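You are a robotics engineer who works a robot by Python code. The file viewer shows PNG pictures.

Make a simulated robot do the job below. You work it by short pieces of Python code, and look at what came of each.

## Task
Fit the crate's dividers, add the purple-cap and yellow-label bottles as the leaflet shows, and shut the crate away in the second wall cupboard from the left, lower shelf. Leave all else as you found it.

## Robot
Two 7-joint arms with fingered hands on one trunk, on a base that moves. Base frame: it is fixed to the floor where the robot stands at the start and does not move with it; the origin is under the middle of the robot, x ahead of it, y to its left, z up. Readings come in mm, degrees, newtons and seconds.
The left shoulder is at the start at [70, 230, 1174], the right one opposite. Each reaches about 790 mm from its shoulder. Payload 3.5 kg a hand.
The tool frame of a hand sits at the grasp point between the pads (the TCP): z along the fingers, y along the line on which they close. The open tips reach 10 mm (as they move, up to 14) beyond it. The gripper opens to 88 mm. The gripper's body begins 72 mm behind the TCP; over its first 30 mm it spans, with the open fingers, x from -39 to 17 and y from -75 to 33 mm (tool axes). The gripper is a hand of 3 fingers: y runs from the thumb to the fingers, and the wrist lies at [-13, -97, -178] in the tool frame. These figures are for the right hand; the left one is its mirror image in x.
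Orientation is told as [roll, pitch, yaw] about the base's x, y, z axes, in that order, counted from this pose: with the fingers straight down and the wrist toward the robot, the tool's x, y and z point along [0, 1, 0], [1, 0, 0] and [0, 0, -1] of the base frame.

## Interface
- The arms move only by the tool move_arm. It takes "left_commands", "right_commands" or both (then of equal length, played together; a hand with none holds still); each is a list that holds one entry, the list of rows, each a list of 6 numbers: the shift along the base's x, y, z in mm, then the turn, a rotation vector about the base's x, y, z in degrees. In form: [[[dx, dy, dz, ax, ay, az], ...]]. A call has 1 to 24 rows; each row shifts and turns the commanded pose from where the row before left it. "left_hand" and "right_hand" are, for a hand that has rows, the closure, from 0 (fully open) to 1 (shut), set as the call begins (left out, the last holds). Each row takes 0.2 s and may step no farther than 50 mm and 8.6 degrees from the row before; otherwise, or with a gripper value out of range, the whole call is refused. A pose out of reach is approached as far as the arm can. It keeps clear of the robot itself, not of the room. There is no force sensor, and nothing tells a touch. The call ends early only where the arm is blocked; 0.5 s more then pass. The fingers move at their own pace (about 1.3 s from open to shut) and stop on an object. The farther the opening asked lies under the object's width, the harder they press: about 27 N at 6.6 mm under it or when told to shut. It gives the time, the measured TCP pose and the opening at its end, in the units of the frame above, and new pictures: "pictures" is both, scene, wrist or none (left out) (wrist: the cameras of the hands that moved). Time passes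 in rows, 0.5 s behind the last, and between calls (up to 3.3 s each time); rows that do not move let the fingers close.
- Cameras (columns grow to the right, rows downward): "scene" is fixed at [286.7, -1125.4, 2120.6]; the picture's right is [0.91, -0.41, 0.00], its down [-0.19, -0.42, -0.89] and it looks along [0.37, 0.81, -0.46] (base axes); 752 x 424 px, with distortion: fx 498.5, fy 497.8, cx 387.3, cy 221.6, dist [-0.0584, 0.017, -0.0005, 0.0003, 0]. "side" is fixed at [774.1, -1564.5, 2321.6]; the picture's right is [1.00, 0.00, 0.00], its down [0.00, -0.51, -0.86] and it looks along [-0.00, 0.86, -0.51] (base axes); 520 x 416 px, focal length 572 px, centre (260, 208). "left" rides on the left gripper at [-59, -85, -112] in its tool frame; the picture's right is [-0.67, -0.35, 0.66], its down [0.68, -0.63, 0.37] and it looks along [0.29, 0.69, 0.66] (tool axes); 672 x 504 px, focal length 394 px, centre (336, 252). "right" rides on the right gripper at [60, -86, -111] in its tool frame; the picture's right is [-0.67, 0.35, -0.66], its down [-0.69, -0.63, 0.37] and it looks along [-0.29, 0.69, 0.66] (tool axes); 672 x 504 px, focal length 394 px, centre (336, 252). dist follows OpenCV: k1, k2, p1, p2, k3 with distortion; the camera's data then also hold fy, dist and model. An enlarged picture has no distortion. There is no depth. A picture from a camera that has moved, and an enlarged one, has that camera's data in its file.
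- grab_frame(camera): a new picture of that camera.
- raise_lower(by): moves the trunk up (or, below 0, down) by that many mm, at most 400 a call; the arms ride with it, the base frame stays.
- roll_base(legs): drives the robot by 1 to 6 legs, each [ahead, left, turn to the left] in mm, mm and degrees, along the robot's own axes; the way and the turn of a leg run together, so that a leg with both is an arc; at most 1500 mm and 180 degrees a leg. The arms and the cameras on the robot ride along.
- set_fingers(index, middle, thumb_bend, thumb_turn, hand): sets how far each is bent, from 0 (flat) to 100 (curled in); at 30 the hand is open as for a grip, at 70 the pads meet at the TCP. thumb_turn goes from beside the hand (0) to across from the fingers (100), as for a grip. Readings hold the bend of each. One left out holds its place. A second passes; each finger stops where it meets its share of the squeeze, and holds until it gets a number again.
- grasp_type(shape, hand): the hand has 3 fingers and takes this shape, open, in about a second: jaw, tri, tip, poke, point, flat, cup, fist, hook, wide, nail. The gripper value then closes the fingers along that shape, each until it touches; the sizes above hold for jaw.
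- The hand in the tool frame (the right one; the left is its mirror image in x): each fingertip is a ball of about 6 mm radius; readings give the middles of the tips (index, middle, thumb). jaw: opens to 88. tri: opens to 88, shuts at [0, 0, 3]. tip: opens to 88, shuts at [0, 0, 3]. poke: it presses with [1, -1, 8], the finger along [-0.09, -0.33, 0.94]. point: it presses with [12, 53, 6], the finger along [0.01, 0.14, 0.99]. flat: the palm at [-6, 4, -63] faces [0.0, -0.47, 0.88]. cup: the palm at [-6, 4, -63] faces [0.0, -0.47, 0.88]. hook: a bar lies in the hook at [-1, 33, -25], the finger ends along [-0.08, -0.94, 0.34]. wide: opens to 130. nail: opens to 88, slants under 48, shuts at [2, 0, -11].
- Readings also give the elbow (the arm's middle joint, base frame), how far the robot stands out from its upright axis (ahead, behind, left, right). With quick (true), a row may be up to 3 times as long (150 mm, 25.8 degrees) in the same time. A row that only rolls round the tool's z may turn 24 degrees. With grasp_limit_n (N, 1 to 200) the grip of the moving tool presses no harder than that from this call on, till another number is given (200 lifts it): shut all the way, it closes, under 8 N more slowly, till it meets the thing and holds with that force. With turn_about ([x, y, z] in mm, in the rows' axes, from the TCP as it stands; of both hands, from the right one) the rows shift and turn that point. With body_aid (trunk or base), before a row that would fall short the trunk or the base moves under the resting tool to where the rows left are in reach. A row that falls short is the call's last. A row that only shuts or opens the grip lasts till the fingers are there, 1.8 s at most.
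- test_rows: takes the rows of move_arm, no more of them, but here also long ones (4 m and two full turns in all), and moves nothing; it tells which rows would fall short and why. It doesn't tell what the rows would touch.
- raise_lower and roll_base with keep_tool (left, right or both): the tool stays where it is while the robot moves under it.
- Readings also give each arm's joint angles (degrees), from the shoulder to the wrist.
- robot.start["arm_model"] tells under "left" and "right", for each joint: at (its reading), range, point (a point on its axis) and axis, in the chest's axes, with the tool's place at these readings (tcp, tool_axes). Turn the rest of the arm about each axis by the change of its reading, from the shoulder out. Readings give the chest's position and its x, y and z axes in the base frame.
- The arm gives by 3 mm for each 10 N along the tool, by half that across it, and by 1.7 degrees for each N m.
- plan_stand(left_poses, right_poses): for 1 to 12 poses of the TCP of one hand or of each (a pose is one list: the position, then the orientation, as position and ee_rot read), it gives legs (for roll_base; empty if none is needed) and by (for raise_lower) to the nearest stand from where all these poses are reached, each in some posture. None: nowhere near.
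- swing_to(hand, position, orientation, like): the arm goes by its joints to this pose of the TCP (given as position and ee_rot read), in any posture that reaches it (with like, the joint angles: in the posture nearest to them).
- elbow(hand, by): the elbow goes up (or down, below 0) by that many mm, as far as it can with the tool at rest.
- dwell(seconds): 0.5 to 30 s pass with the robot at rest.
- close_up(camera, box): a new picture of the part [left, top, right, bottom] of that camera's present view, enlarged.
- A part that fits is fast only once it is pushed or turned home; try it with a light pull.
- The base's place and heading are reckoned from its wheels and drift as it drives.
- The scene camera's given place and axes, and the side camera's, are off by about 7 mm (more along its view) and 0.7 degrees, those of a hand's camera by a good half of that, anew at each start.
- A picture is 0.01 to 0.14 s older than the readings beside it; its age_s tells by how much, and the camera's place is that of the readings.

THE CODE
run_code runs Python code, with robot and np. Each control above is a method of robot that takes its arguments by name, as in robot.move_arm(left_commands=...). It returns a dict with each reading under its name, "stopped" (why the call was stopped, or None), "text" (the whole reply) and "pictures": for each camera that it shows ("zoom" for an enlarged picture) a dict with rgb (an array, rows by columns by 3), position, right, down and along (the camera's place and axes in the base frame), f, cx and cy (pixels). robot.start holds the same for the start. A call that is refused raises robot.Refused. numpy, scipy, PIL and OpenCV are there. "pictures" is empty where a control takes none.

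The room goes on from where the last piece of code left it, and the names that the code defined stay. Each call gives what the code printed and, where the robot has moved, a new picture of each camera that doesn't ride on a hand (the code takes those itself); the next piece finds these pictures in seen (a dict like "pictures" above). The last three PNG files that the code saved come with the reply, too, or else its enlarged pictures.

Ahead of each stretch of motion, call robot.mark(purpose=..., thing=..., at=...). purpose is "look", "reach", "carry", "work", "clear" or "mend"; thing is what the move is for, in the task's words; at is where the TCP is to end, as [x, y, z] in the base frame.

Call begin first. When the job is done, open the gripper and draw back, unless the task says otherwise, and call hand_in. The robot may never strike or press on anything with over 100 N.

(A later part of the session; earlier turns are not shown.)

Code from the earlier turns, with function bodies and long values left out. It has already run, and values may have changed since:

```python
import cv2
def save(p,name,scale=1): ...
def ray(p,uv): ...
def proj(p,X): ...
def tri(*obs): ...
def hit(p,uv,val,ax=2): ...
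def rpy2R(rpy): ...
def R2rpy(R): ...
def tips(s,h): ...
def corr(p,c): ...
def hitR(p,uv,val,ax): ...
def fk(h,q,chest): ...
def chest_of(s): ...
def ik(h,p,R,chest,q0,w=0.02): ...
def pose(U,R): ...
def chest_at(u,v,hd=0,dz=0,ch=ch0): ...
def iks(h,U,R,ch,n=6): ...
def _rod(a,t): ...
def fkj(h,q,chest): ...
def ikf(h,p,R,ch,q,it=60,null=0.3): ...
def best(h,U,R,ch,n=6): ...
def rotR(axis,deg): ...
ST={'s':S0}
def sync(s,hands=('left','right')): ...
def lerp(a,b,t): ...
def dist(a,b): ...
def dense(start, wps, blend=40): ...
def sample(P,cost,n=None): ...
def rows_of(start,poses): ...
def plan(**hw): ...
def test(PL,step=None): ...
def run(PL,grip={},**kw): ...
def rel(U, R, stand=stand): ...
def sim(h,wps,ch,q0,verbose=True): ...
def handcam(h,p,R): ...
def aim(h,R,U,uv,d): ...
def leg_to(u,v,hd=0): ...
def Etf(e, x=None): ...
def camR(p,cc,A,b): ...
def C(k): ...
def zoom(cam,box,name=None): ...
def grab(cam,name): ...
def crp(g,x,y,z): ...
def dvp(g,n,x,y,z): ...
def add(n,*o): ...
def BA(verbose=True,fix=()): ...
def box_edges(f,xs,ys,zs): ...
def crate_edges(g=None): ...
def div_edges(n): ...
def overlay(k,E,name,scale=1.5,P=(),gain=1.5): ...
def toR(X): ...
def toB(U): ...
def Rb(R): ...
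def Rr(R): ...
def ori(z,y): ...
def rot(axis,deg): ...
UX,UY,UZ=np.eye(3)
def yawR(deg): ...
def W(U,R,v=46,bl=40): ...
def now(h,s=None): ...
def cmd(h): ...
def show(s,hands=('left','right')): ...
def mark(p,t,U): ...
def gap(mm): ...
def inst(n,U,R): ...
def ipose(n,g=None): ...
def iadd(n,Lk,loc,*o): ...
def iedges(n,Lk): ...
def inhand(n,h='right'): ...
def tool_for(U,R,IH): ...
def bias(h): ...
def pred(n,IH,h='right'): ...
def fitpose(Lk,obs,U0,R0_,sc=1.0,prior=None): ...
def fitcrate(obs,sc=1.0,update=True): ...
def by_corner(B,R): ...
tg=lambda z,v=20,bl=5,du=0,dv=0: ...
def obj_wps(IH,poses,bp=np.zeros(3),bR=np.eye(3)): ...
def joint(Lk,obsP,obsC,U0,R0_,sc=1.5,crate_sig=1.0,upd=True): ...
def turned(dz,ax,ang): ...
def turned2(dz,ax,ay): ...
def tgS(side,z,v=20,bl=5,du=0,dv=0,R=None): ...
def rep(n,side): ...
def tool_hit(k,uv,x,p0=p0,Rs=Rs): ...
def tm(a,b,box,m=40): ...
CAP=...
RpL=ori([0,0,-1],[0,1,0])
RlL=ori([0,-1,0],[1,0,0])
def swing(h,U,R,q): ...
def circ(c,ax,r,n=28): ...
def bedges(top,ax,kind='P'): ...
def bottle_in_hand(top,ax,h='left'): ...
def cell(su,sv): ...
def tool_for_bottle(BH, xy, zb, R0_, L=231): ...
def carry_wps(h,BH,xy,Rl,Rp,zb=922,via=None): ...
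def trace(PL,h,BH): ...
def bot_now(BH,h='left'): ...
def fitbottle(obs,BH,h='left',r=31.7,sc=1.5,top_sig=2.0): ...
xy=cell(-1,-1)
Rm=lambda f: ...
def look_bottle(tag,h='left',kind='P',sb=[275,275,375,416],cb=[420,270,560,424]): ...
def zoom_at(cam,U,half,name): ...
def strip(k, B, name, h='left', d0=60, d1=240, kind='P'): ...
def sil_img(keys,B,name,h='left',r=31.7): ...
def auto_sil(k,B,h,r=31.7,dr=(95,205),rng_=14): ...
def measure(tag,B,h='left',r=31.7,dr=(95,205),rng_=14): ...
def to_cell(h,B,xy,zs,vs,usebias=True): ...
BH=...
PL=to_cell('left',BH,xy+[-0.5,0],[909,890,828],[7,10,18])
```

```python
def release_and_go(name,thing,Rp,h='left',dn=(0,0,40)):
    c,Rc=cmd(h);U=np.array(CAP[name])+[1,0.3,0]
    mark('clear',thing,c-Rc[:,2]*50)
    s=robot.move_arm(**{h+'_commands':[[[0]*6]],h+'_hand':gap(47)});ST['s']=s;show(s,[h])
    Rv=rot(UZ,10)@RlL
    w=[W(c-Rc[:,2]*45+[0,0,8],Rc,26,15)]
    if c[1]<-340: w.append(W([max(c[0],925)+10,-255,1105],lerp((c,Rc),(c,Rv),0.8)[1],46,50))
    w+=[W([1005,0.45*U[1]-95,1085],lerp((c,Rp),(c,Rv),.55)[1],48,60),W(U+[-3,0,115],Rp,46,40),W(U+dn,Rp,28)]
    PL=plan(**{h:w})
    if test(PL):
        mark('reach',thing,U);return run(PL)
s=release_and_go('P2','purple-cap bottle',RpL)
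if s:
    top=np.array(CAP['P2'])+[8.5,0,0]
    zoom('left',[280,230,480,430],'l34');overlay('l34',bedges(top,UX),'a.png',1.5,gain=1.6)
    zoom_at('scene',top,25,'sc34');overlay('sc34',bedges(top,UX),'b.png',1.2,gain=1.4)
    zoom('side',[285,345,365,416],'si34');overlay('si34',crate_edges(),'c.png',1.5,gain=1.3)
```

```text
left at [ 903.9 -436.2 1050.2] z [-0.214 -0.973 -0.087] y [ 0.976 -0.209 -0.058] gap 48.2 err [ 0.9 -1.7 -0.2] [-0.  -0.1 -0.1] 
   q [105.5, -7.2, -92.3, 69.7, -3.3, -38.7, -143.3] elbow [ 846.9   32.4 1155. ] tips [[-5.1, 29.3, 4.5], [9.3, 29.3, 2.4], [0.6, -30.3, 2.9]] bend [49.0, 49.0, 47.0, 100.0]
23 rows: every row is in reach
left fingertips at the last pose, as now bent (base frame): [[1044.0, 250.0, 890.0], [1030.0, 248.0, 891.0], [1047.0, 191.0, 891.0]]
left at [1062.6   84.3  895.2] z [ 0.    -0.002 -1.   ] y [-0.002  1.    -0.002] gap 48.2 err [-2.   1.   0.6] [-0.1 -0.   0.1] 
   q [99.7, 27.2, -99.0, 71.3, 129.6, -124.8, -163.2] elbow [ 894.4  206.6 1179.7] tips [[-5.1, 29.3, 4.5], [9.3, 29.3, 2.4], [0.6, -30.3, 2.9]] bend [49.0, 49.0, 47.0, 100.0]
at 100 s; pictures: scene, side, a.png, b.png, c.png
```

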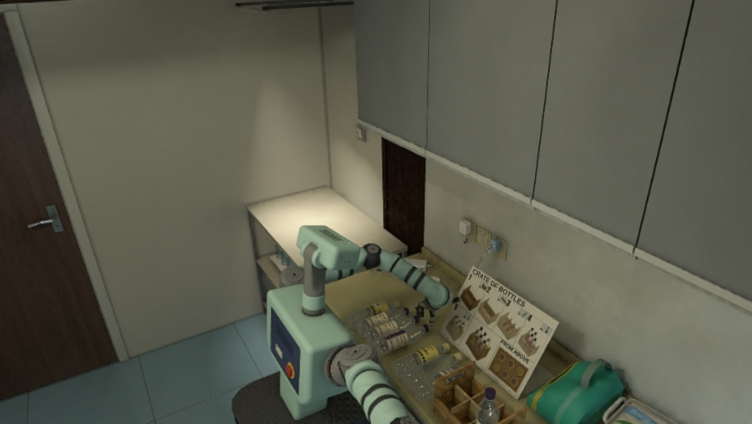

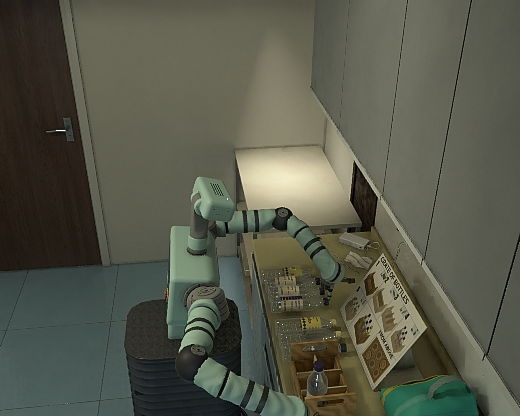

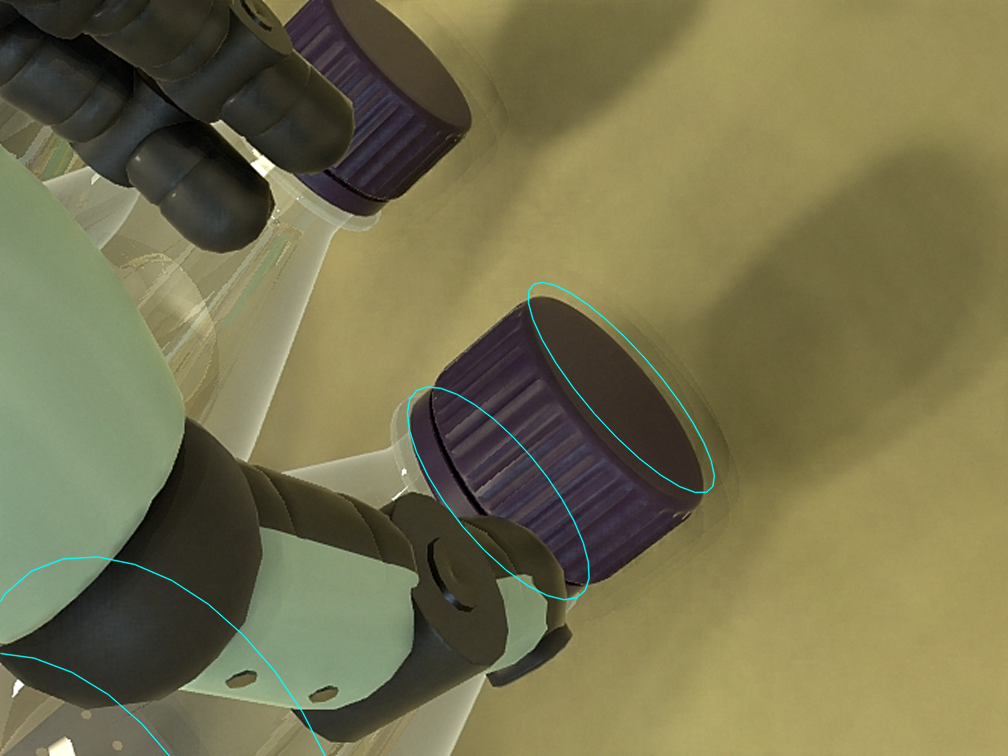

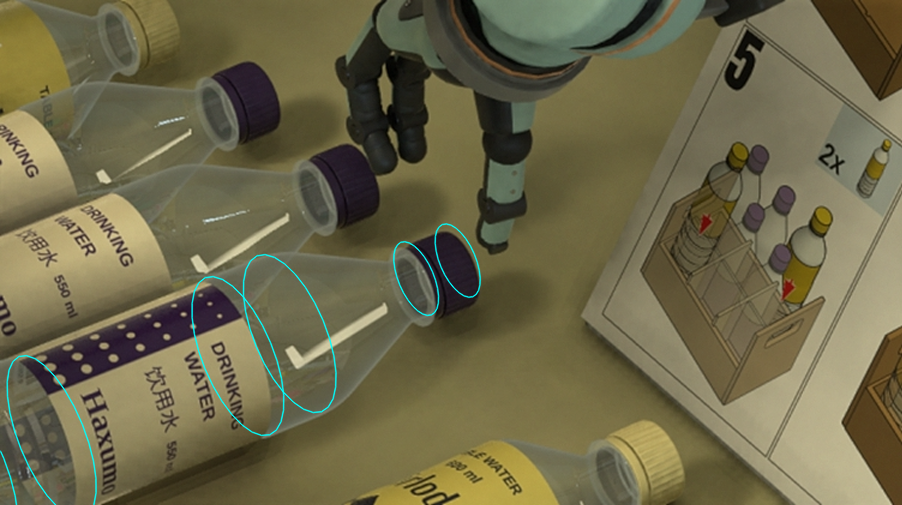

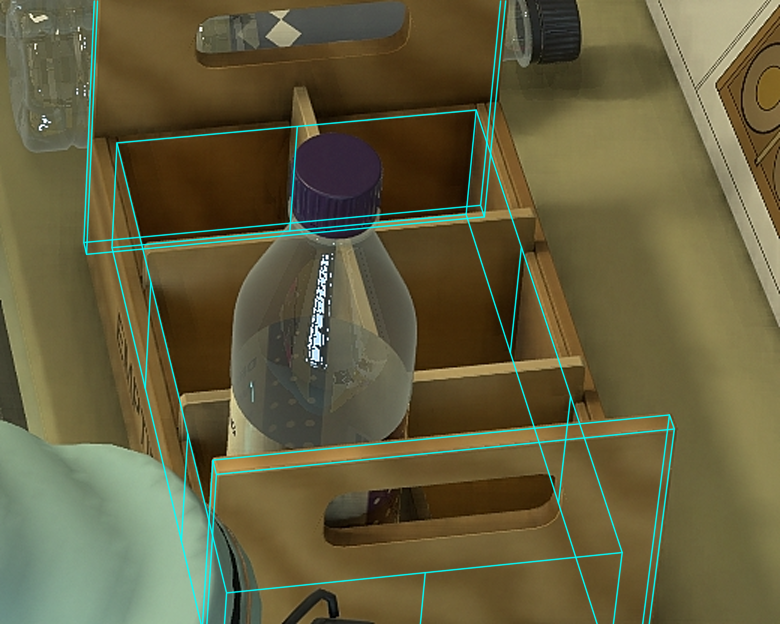

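```python
BH0=(np.array([-8.0,-1.5,0.3]),np.array([-0.995,-0.04,-0.085]));BH0=(BH0[0],BH0[1]/np.linalg.norm(BH0[1]))
def pinch(U,Rp,h='left',f=12):
    bp,_=bias(h)
    s=run(plan(**{h:[W(np.array(U)+0.7*bp,Rp,18)]}))
    s=robot.move_arm(**{h+'_commands':[[[0]*6]],h+'_hand':1.0},grasp_limit_n=f);ST['s']=s;show(s,[h]);return s
def carry_left(B,xy,yw,zb):
    c,Rc=cmd('left');_,Rv=tool_for_bottle(B,xy,975,rot(UZ,10)@RlL)
    Ut,R=tool_for_bottle(B,xy,978,rot(UZ,yw)@RlL);Ud,_=tool_for_bottle(B,xy,zb,R)
    Rm=lambda f:lerp((c,Rc),(c,Rv),f)[1]
    w=[W(c+[0,0,55],Rc,22,12),W(c+[-8,-5,150],Rm(0.12),40,40),W([0.5*(c[0]+Ut[0])+15,0.45*c[1]-120,1170],Rm(.62),46,60)]
    if Ut[1]<-320: w+=[W([Ut[0]+10,-250,Ut[2]+10],Rv,46,35),W(Ut,R,44,22)]
    else: w+=[W(Ut+[0,0,10],R,44,14)]
    if zb<970: w+=[W(Ud,R,26)]
    return plan(left=w)
s=pinch([1063.5,83.3,854.5],RpL)
BH=BH0;xy=cell(1,0);PL=carry_left(BH,xy,0,922)
if 18<s['left_finger_gap']<32 and test(PL):
    mark('carry','purple-cap bottle',np.r_[xy,1051]);s=run(PL)
    BH=measure('35',BH,rng_=30);print(xy)
    overlay('si35',bedges(*bot_now(BH)),'b.png',1.5,gain=1.3);overlay('sc35',bedges(*bot_now(BH)),'c.png',1.5,gain=1.3)
```

```text
left at [1066.8   83.2  854. ] z [ 0.    -0.002 -1.   ] y [-0.002  1.    -0.002] gap 48.2 err [ 1.9  0.6 -0.1] [-0.1 -0.   0.1] 
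   q [94.7, 24.3, -98.4, 67.2, 123.7, -122.0, -165.2] elbow [ 894.1  204.  1147.7] tips [[-5.1, 29.3, 4.5], [9.3, 29.3, 2.4], [0.6, -30.3, 2.9]] bend [49.0, 49.0, 47.0, 100.0]
left at [1066.9   83.3  854.2] z [ 0.002 -0.002 -1.   ] y [ 0.     1.    -0.002] gap 23.6 err [2.  0.7 0.1] [-0.1 -0.1 -0. ] 
   q [94.7, 24.3, -98.4, 67.3, 123.6, -122.0, -165.1] elbow [ 895.   204.7 1144.7] tips [[-4.9, 17.0, 3.8], [9.4, 17.2, 4.5], [0.2, -20.5, 1.2]] bend [60.0, 59.0, 57.0, 100.0]
22 rows: every row is in reach
left fingertips at the last pose, as now bent (base frame): [[1034.0, -234.0, 1149.0], [1033.0, -233.0, 1134.0], [996.0, -236.0, 1146.0]]
left at [ 978.3 -362.4 1145.5] z [-0.002 -0.996 -0.087] y [ 0.999  0.002 -0.04 ] gap 22.0 err [-1.1 -0.7  0.5] [ 0.1  0.  -0. ] 
   q [114.1, 9.4, -89.5, 83.4, 16.8, -48.5, -148.8] elbow [ 868.1   95.4 1228.2] tips [[-4.7, 16.2, 3.8], [9.4, 16.3, 2.8], [-0.9, -21.6, 2.2]] bend [61.0, 61.0, 57.0, 100.0]
si35 [19.7 -3.  -8.5]
sc35 [20.9  0.  -0.2]
res [-1.   0.4 -0.1 -1.  -0.2 -0.4 -0.8 -0.5] d [-0.1 -0.5  3.2 -3.8]
top [ 977.7 -363.6 1153.5] bottom [ 962.4 -376.   923.3] axis in hand [-0.99   0.026 -0.14 ]
[ 978.2 -362.7]
at 108 s; pictures: scene, side, a.png, b.png, c.png
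```

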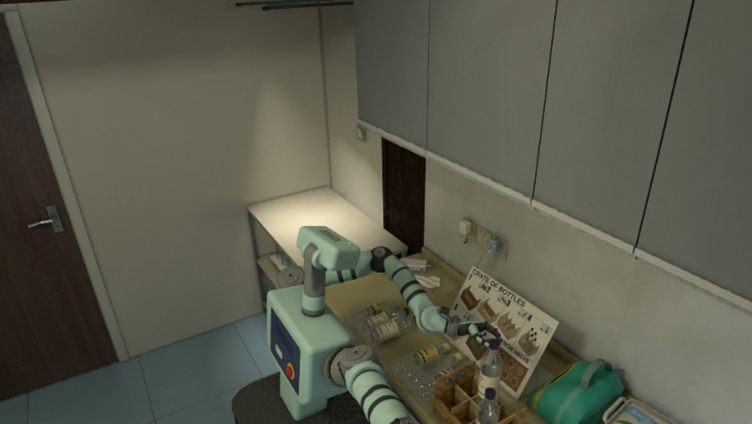

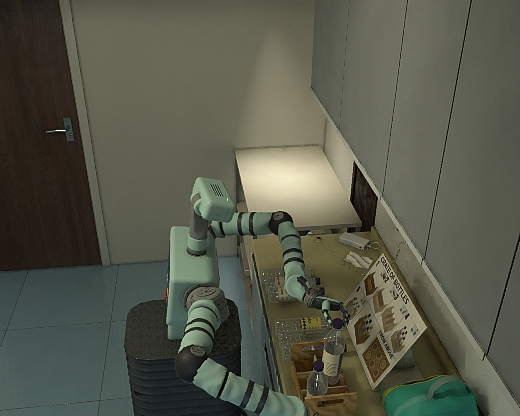

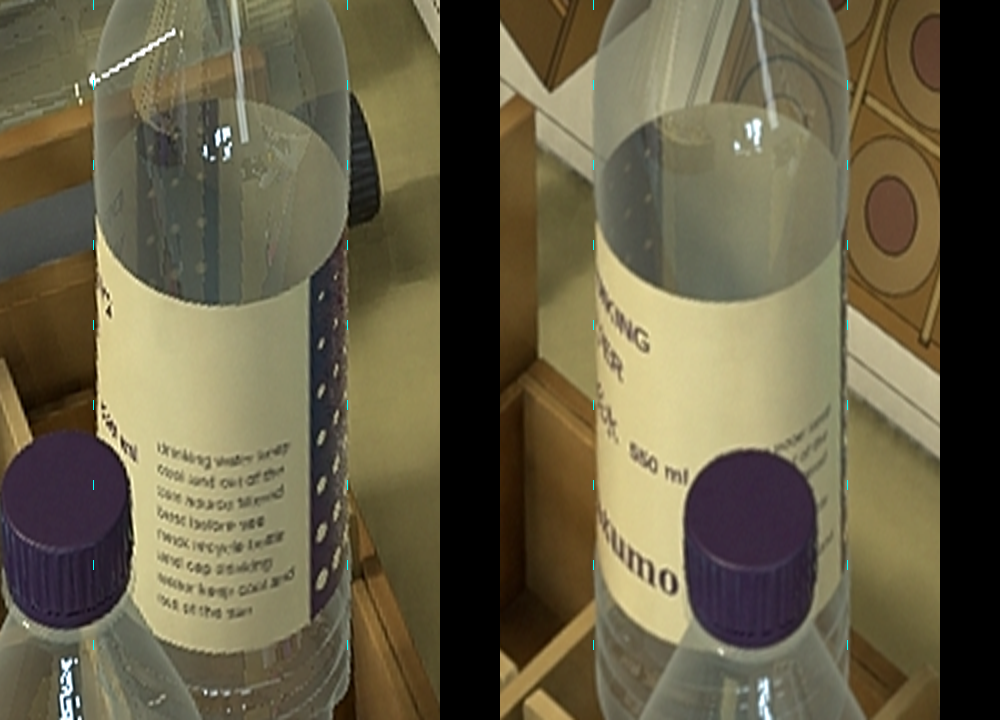

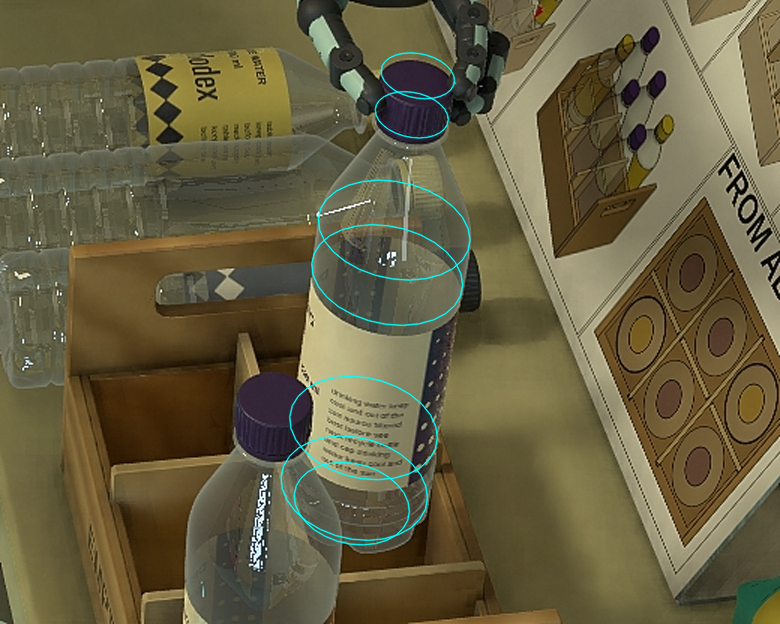

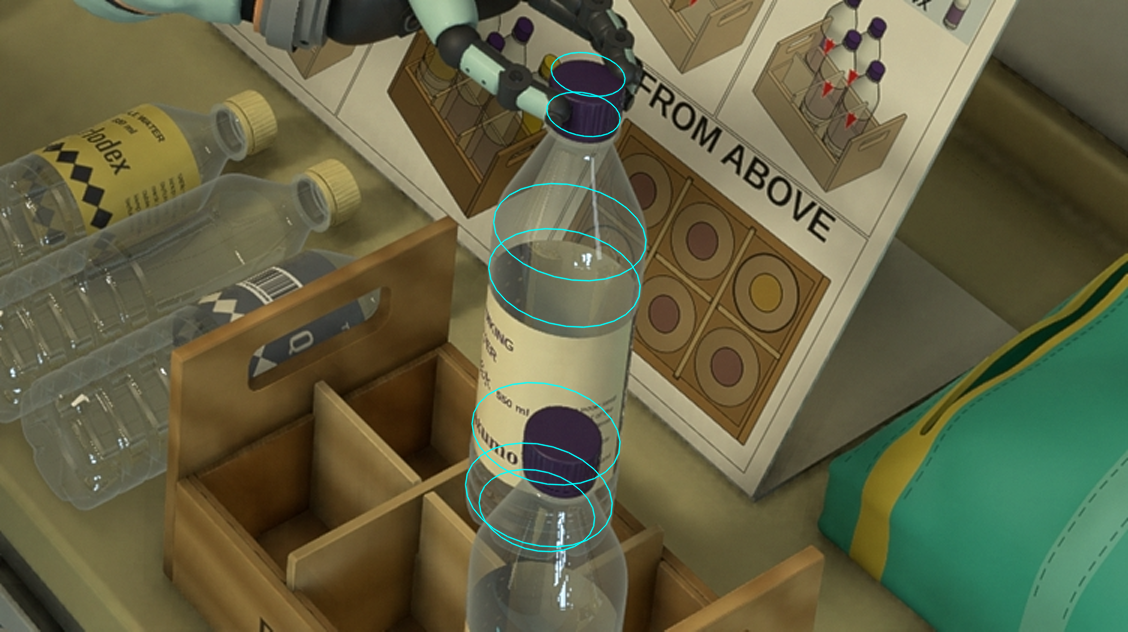

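```python
BH=(BH[0]-BH[1]*3.8,BH[1])
PL=to_cell('left',BH,xy,[914],[12])
if test(PL):
    s=run(PL);BH=measure('36',BH);print(xy)
    overlay('si36',bedges(*bot_now(BH)),'b.png',1.5,gain=1.3)
```

```text
4 rows: every row is in reach
left fingertips at the last pose, as now bent (base frame): [[1033.0, -233.0, 1145.0], [1033.0, -230.0, 1131.0], [997.0, -236.0, 1140.0]]
left at [ 979.5 -360.6 1139.8] z [ 0.005 -0.991 -0.137] y [1.    0.002 0.021] gap 22.0 err [-1.  -0.1 -0.6] [-0.1  0.3 -0. ] 
   q [115.6, 9.6, -91.4, 83.7, 16.8, -48.8, -150.7] elbow [ 866.5   95.2 1237.6] tips [[-4.7, 16.2, 3.8], [9.4, 16.3, 2.8], [-0.9, -21.6, 2.2]] bend [61.0, 61.0, 57.0, 100.0]
si36 [21.5  0.8  1.3]
sc36 [19.   0.8  0.8]
res [-0.1  0.1  0.  -0.  -0.3  0.3  0.2 -0.1] d [-0.2 -0.3 -0.1  0.3]
top [ 978.6 -362.4 1143.9] bottom [ 978.8 -362.7  912.9] axis in hand [-0.99   0.02  -0.139]
[ 978.2 -362.7]
at 109 s; pictures: scene, side, a.png, b.png
```

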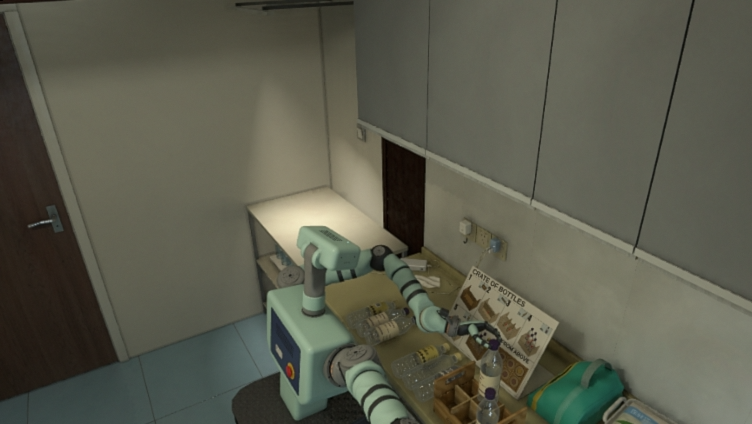

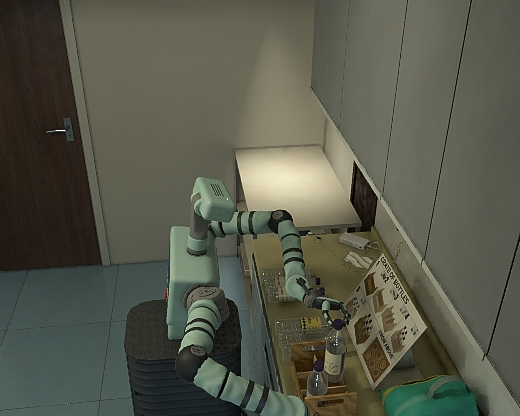

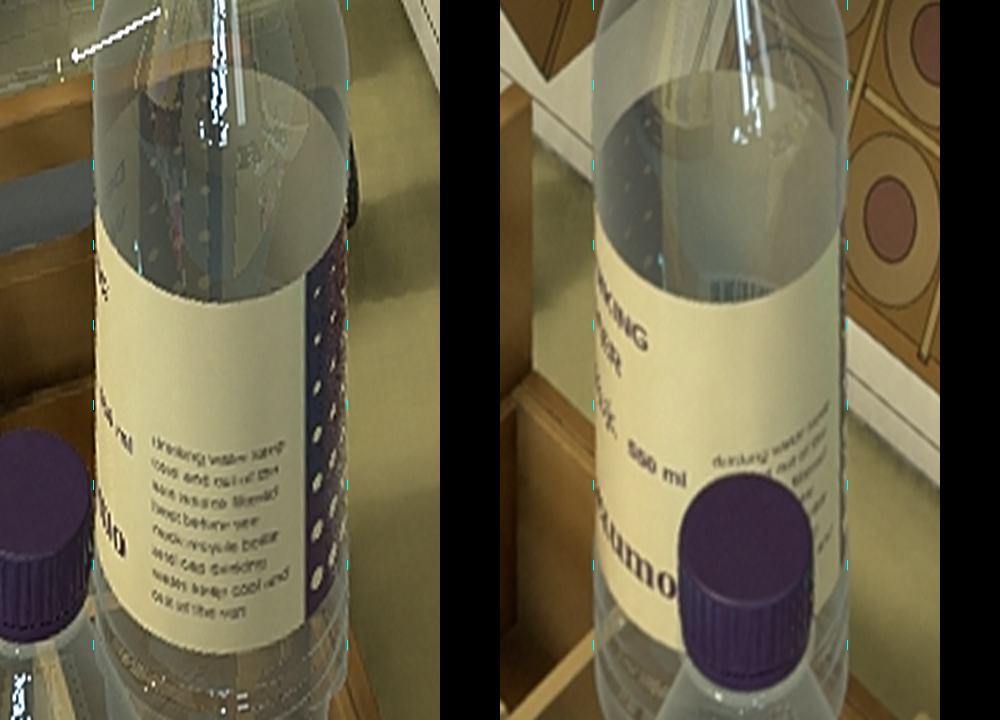

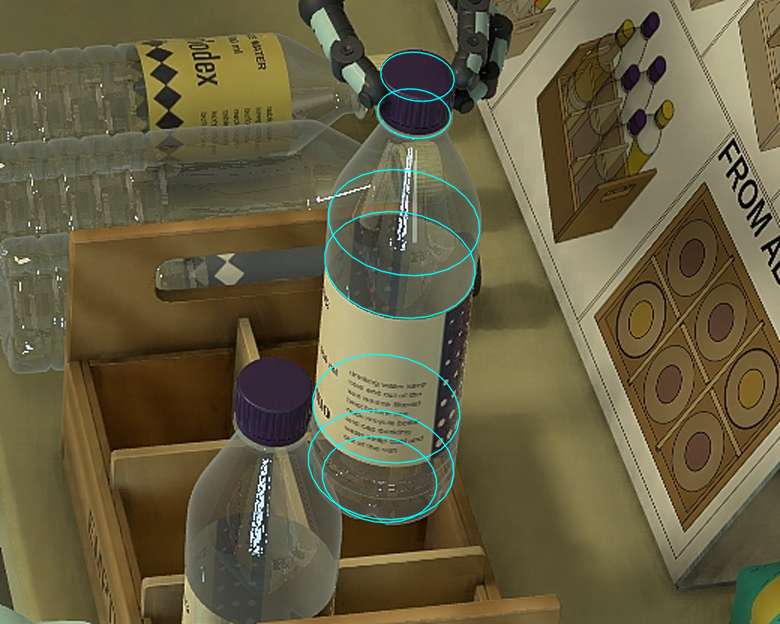

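```python
def insert(B,xy,tag,h='left',kind='P',zb=828):
    PL=to_cell(h,B,xy,[890,zb],[11,18])
    if test(PL):
        s=run(PL);t,a=bot_now(B,h);print(t,t-231*a)
        zoom_at('side',t-a*115,42,'si'+tag);zoom_at('scene',t-a*100,44,'sc'+tag)
        overlay('si'+tag,bedges(t,a,kind),'b.png',1.3,gain=1.3);overlay('sc'+tag,bedges(t,a,kind),'c.png',1.3,gain=1.3)
insert(BH,xy,'37')
```

```text
7 rows: every row is in reach
left fingertips at the last pose, as now bent (base frame): [[1033.0, -233.0, 1060.0], [1033.0, -230.0, 1046.0], [996.0, -236.0, 1055.0]]
left at [ 978.9 -362.3 1053.7] z [ 0.003 -0.99  -0.139] y [ 1.    -0.     0.023] gap 20.4 err [-1.2 -1.5 -1.9] [-0.1  0.2 -0.1] 
   q [105.0, 4.4, -94.9, 80.0, 4.6, -51.4, -145.9] elbow [ 873.4   85.8 1172.9] tips [[-4.4, 14.8, 4.2], [9.5, 15.9, 4.6], [-0.9, -21.6, 2.2]] bend [61.0, 61.0, 58.0, 100.0]
[ 978.1 -364.1 1057.8] [ 978.6 -364.1  826.8]
at 110 s; pictures: scene, side, b.png, c.png
```

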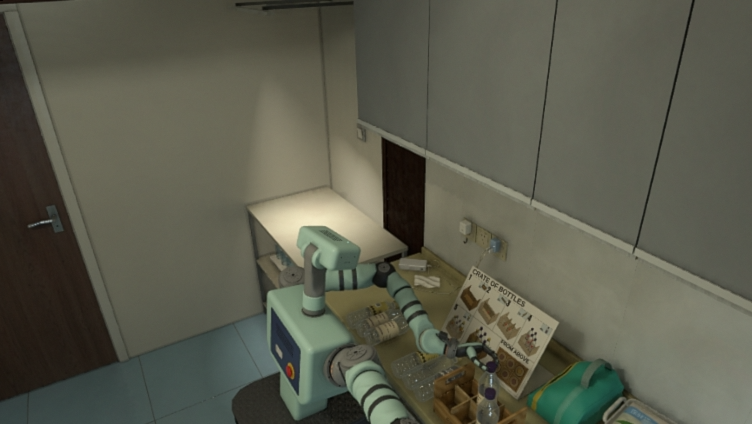

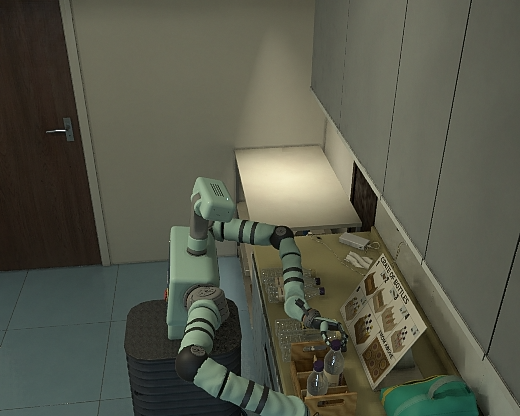

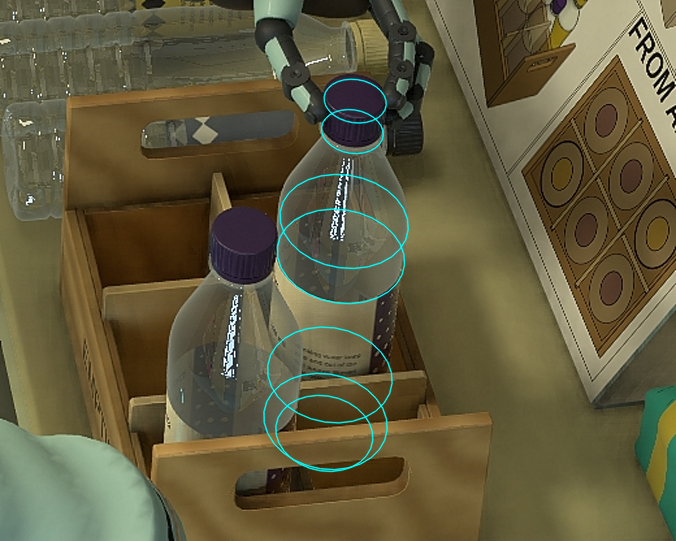

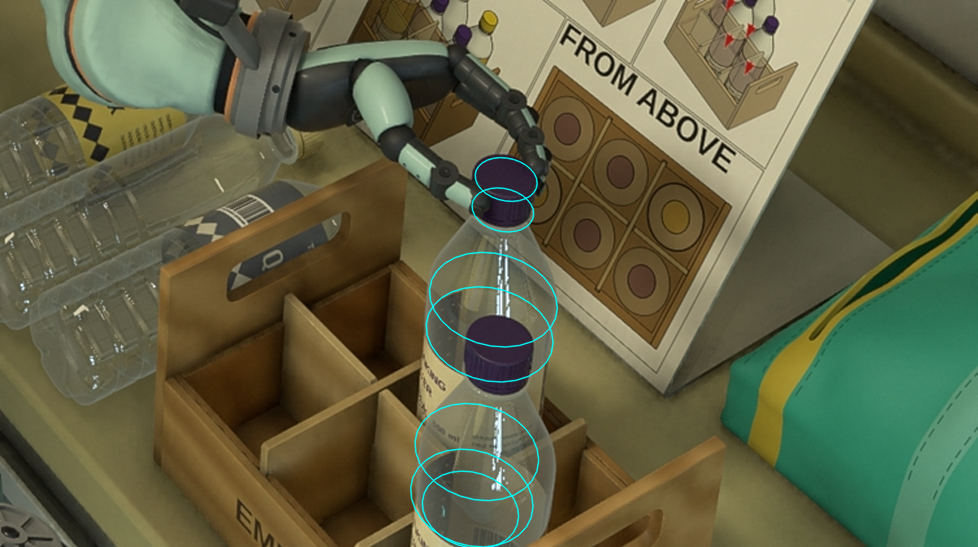

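```python
s=release_and_go('P3','purple-cap bottle',RpL)
def check_cap(name,tag,kind='P',h='left'):
    top=np.array(CAP[name])+[8,0,0]
    zoom_at(h,np.array(CAP[name]),90,'h'+tag);overlay('h'+tag,bedges(top,UX,kind),'a.png',1.3,gain=1.6)
    zoom_at('scene',top,25,'sc'+tag);overlay('sc'+tag,bedges(top,UX,kind),'b.png',1.2,gain=1.4)
if s: check_cap('P3','38')
```

```text
left at [ 978.9 -362.2 1054. ] z [ 0.003 -0.99  -0.139] y [ 1.    -0.     0.023] gap 46.6 err [-1.3 -1.4 -1.6] [-0.1  0.2 -0.1] 
   q [105.0, 4.4, -94.9, 80.0, 4.8, -51.3, -145.9] elbow [ 872.5   86.2 1172.8] tips [[-4.1, 29.4, 3.7], [9.7, 29.6, 4.2], [-0.8, -30.1, 2.1]] bend [48.0, 48.0, 50.0, 100.0]
21 rows: every row is in reach
left fingertips at the last pose, as now bent (base frame): [[1034.0, 316.0, 890.0], [1020.0, 315.0, 890.0], [1036.0, 256.0, 892.0]]
left at [1063.4  148.7  895.7] z [ 0.002  0.002 -1.   ] y [0.    1.    0.002] gap 46.9 err [ 0.1 -0.7  1.5] [ 0.1 -0.1 -0. ] 
   q [96.8, 38.3, -97.0, 80.3, 124.4, -124.7, -165.1] elbow [ 884.6  272.4 1177.5] tips [[-4.1, 29.4, 3.7], [9.7, 29.6, 4.2], [-0.8, -30.1, 2.1]] bend [48.0, 48.0, 50.0, 100.0]
at 116 s; pictures: scene, side, a.png, b.png
```

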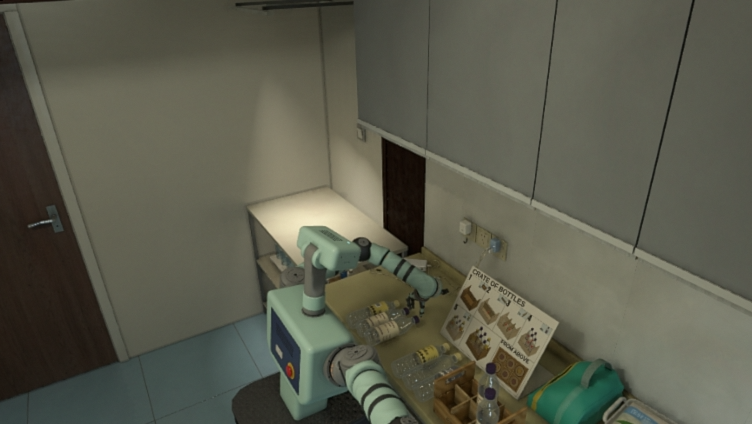

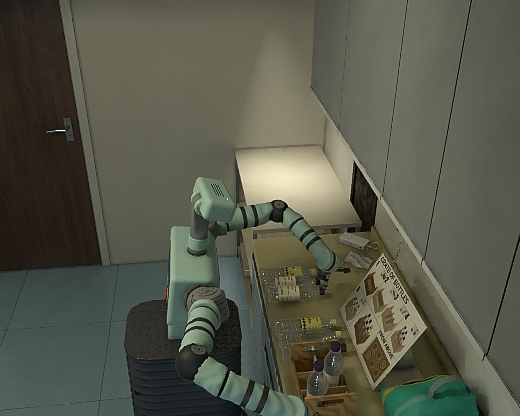

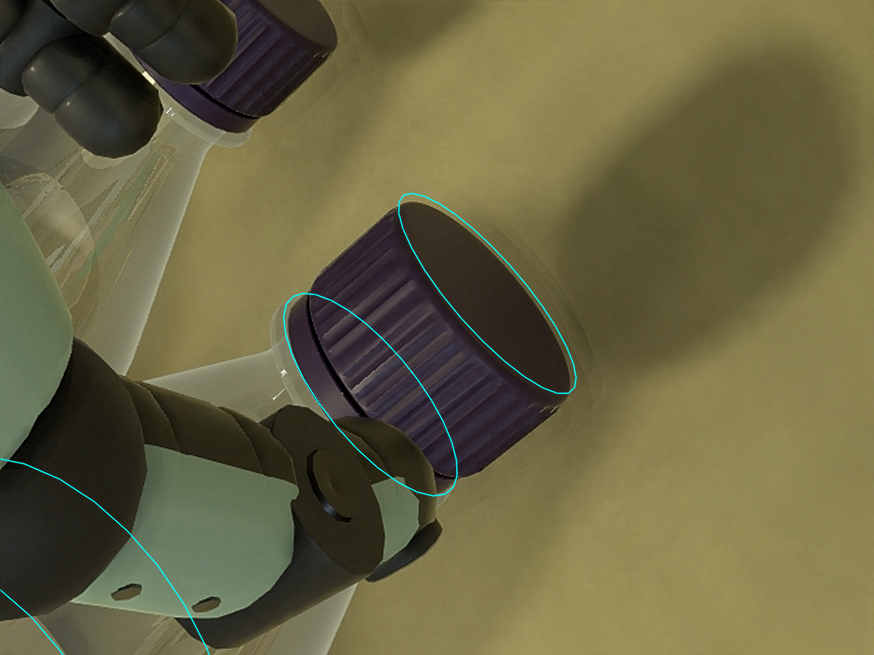

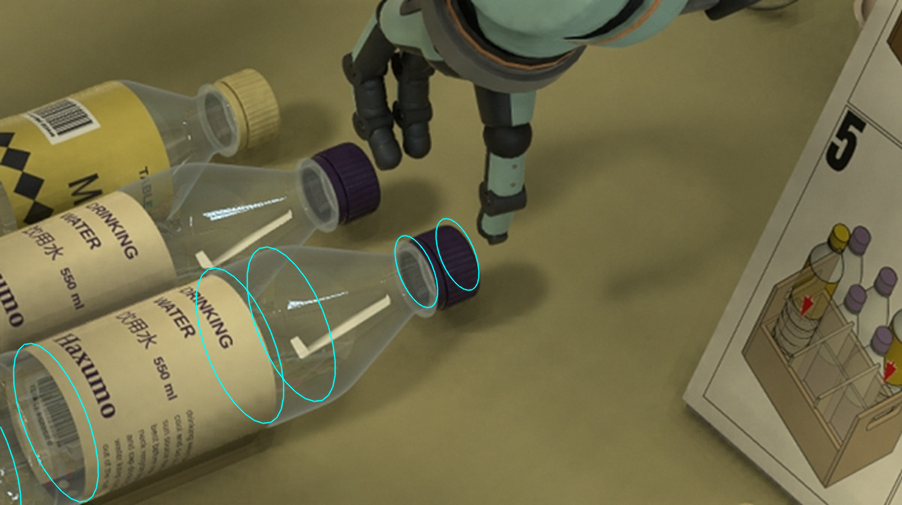

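```python
def pinch(U,Rp,h='left',f=12):
    s=run(plan(**{h:[W(np.array(U),Rp,18)]}))
    s=robot.move_arm(**{h+'_commands':[[[0]*6]],h+'_hand':1.0},grasp_limit_n=f);ST['s']=s;show(s,[h]);return s
s=pinch([1061.5,149.3,854.3],RpL)
BH=(np.array([-(1069.7-now('left')[0][0]),-1.5,0.3]),np.array([-0.994,-0.01,-0.105]));BH=(BH[0],BH[1]/np.linalg.norm(BH[1]))
xy=cell(-1,0);PL=carry_left(BH,xy+[-3,45],-5,975)
if 18<s['left_finger_gap']<32 and test(PL):
    mark('carry','purple-cap bottle',np.r_[xy,1051]);s=run(PL)
    BH=measure('39',BH,rng_=30);print(xy)
    overlay('si39',bedges(*bot_now(BH)),'b.png',1.5,gain=1.3);overlay('sc39',bedges(*bot_now(BH)),'c.png',1.5,gain=1.3)
```

```text
left at [1060.7  149.3  855. ] z [ 0.003  0.002 -1.   ] y [0.    1.    0.002] gap 46.9 err [-0.8 -0.   0.7] [ 0.1 -0.2 -0. ] 
   q [91.8, 35.9, -96.6, 77.8, 118.7, -121.5, -166.1] elbow [ 887.4  264.7 1147.6] tips [[-4.1, 29.4, 3.7], [9.7, 29.6, 4.2], [-0.8, -30.1, 2.1]] bend [48.0, 48.0, 50.0, 100.0]
left at [1060.6  149.2  855.2] z [ 0.003  0.002 -1.   ] y [0.    1.    0.002] gap 23.4 err [-0.9 -0.1  0.9] [ 0.1 -0.2 -0. ] 
   q [91.8, 36.0, -96.6, 77.9, 118.7, -121.5, -166.1] elbow [ 890.5  262.4 1151.2] tips [[-5.3, 17.4, 3.3], [8.1, 15.9, 4.3], [0.7, -19.8, 2.5]] bend [60.0, 61.0, 57.0, 100.0]
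19 rows: every row is in reach
left fingertips at the last pose, as now bent (base frame): [[952.0, -199.0, 1216.0], [951.0, -199.0, 1201.0], [915.0, -199.0, 1210.0]]
left at [ 903.  -314.8 1209.6] z [-0.09  -0.99  -0.105] y [ 0.996 -0.089 -0.01 ] gap 22.2 err [-0.1  1.5 -0.4] [-0.   0.  -0.1] 
   q [115.6, 21.3, -79.9, 105.9, 28.3, -56.9, -158.2] elbow [ 874.6  149.5 1263.8] tips [[-5.3, 17.4, 3.3], [9.0, 15.3, 3.0], [0.7, -19.8, 2.5]] bend [60.0, 61.0, 58.0, 100.0]
si39 [21.1  6.  12. ]
sc39 [22.9  4.5  7.5]
res [-0.1  0.1  0.1  0.1 -0.6  0.9  0.8  0. ] d [-0.4 -0.7 -1.3  3.3]
top [ 902.1 -316.4 1218.6] bottom [ 915.9 -312.6  988. ] axis in hand [-0.994 -0.068 -0.083]
[ 904.5 -362.4]
at 124 s; pictures: scene, side, a.png, b.png, c.png
```

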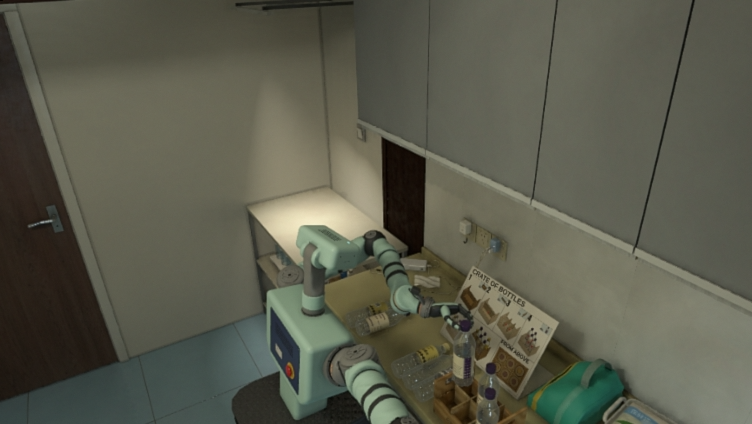

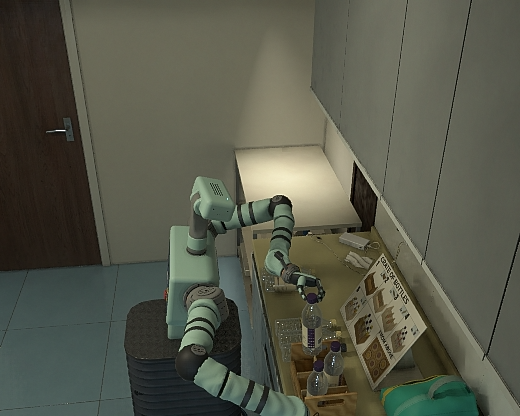

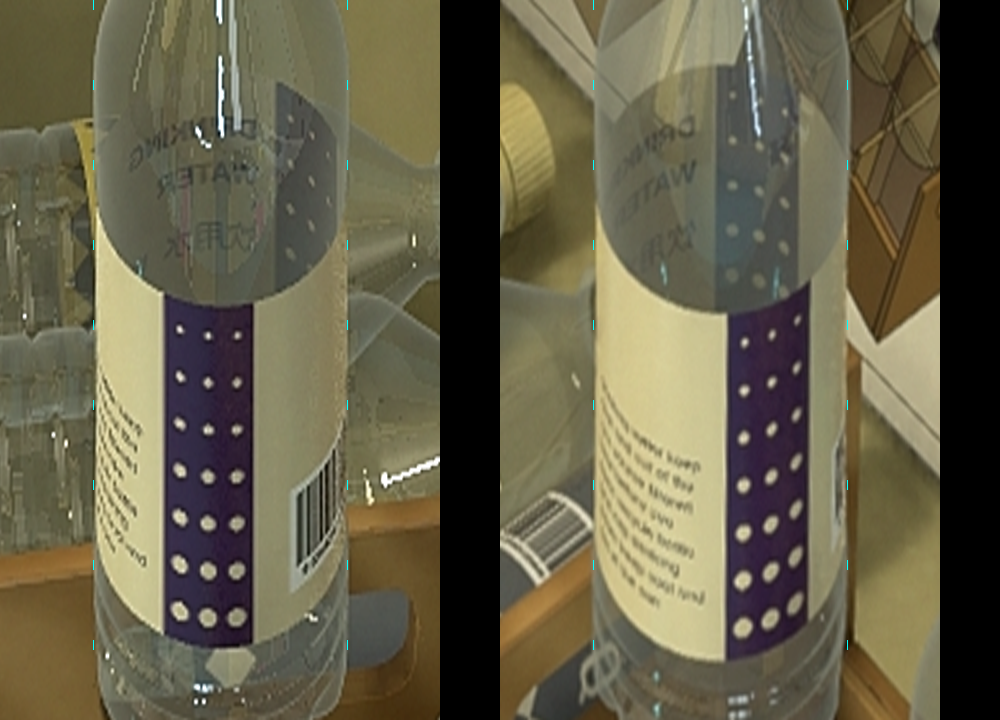

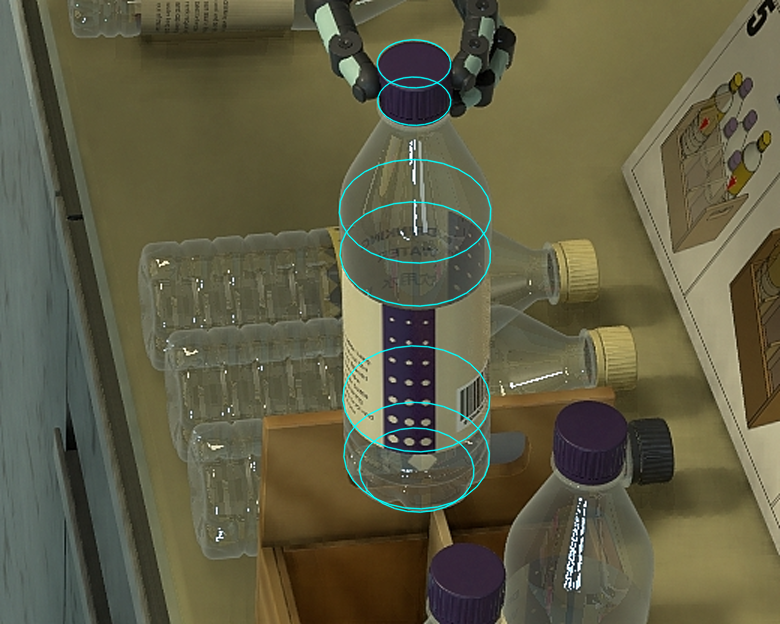

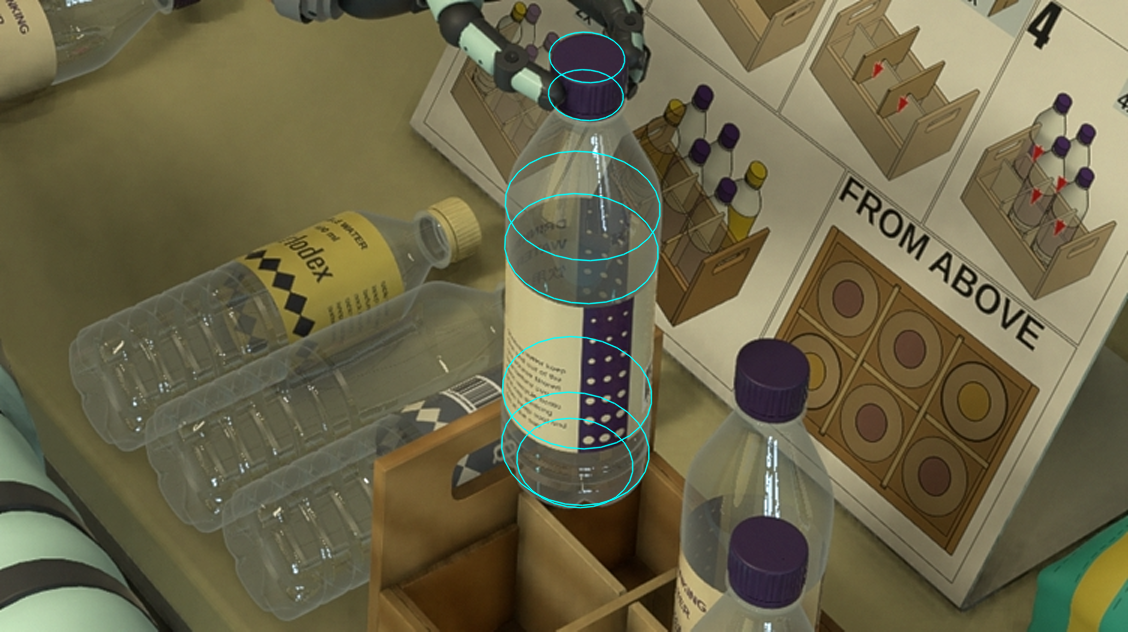

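```python
def approach(h,B,pts_,R0_=None):
    R0_=now(h)[1] if R0_ is None else R0_;w=[]
    for xy_,z,v in pts_:
        U,R=tool_for_bottle(B,xy_,z,R0_);w.append(W(U,R,v,12))
    return plan(**{h:w})
PL=approach('left',BH,[(xy+[-2,22],962,26),(xy+[0,2],935,22),(xy,914,14)],rot(UZ,-3)@now('left')[1])
if test(PL):
    s=run(PL);BH=measure('40',BH,dr=(90,190));print(xy)
    overlay('si40',bedges(*bot_now(BH)),'b.png',1.3,gain=1.3);overlay('sc40',bedges(*bot_now(BH)),'c.png',1.3,gain=1.3)
```

```text
6 rows: every row is in reach
left fingertips at the last pose, as now bent (base frame): [[960.0, -244.0, 1140.0], [957.0, -243.0, 1126.0], [922.0, -242.0, 1137.0]]
left at [ 904.5 -361.6 1135.5] z [-0.144 -0.986 -0.082] y [ 0.988 -0.139 -0.07 ] gap 23.1 err [-0.5 -0.6 -0.4] [-0.   0.1  0.2] 
   q [113.8, 11.2, -87.4, 95.4, 15.9, -51.2, -147.6] elbow [ 875.9  101.6 1226. ] tips [[-6.1, 16.8, 2.8], [9.0, 15.3, 3.0], [0.7, -19.8, 2.5]] bend [60.0, 61.0, 57.0, 100.0]
si40 [20.1  2.1  3.8]
sc40 [21.2  0.8  1.8]
res [-0.2  0.3  0.2 -0.   0.2 -0.   0.1  0.2] d [ 0.  -0.2 -0.8  1.2]
top [ 904.2 -363.  1144.6] bottom [ 909.3 -360.6  913.6] axis in hand [-0.994 -0.09  -0.068]
[ 904.5 -362.4]
at 126 s; pictures: scene, side, a.png, b.png, c.png
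```

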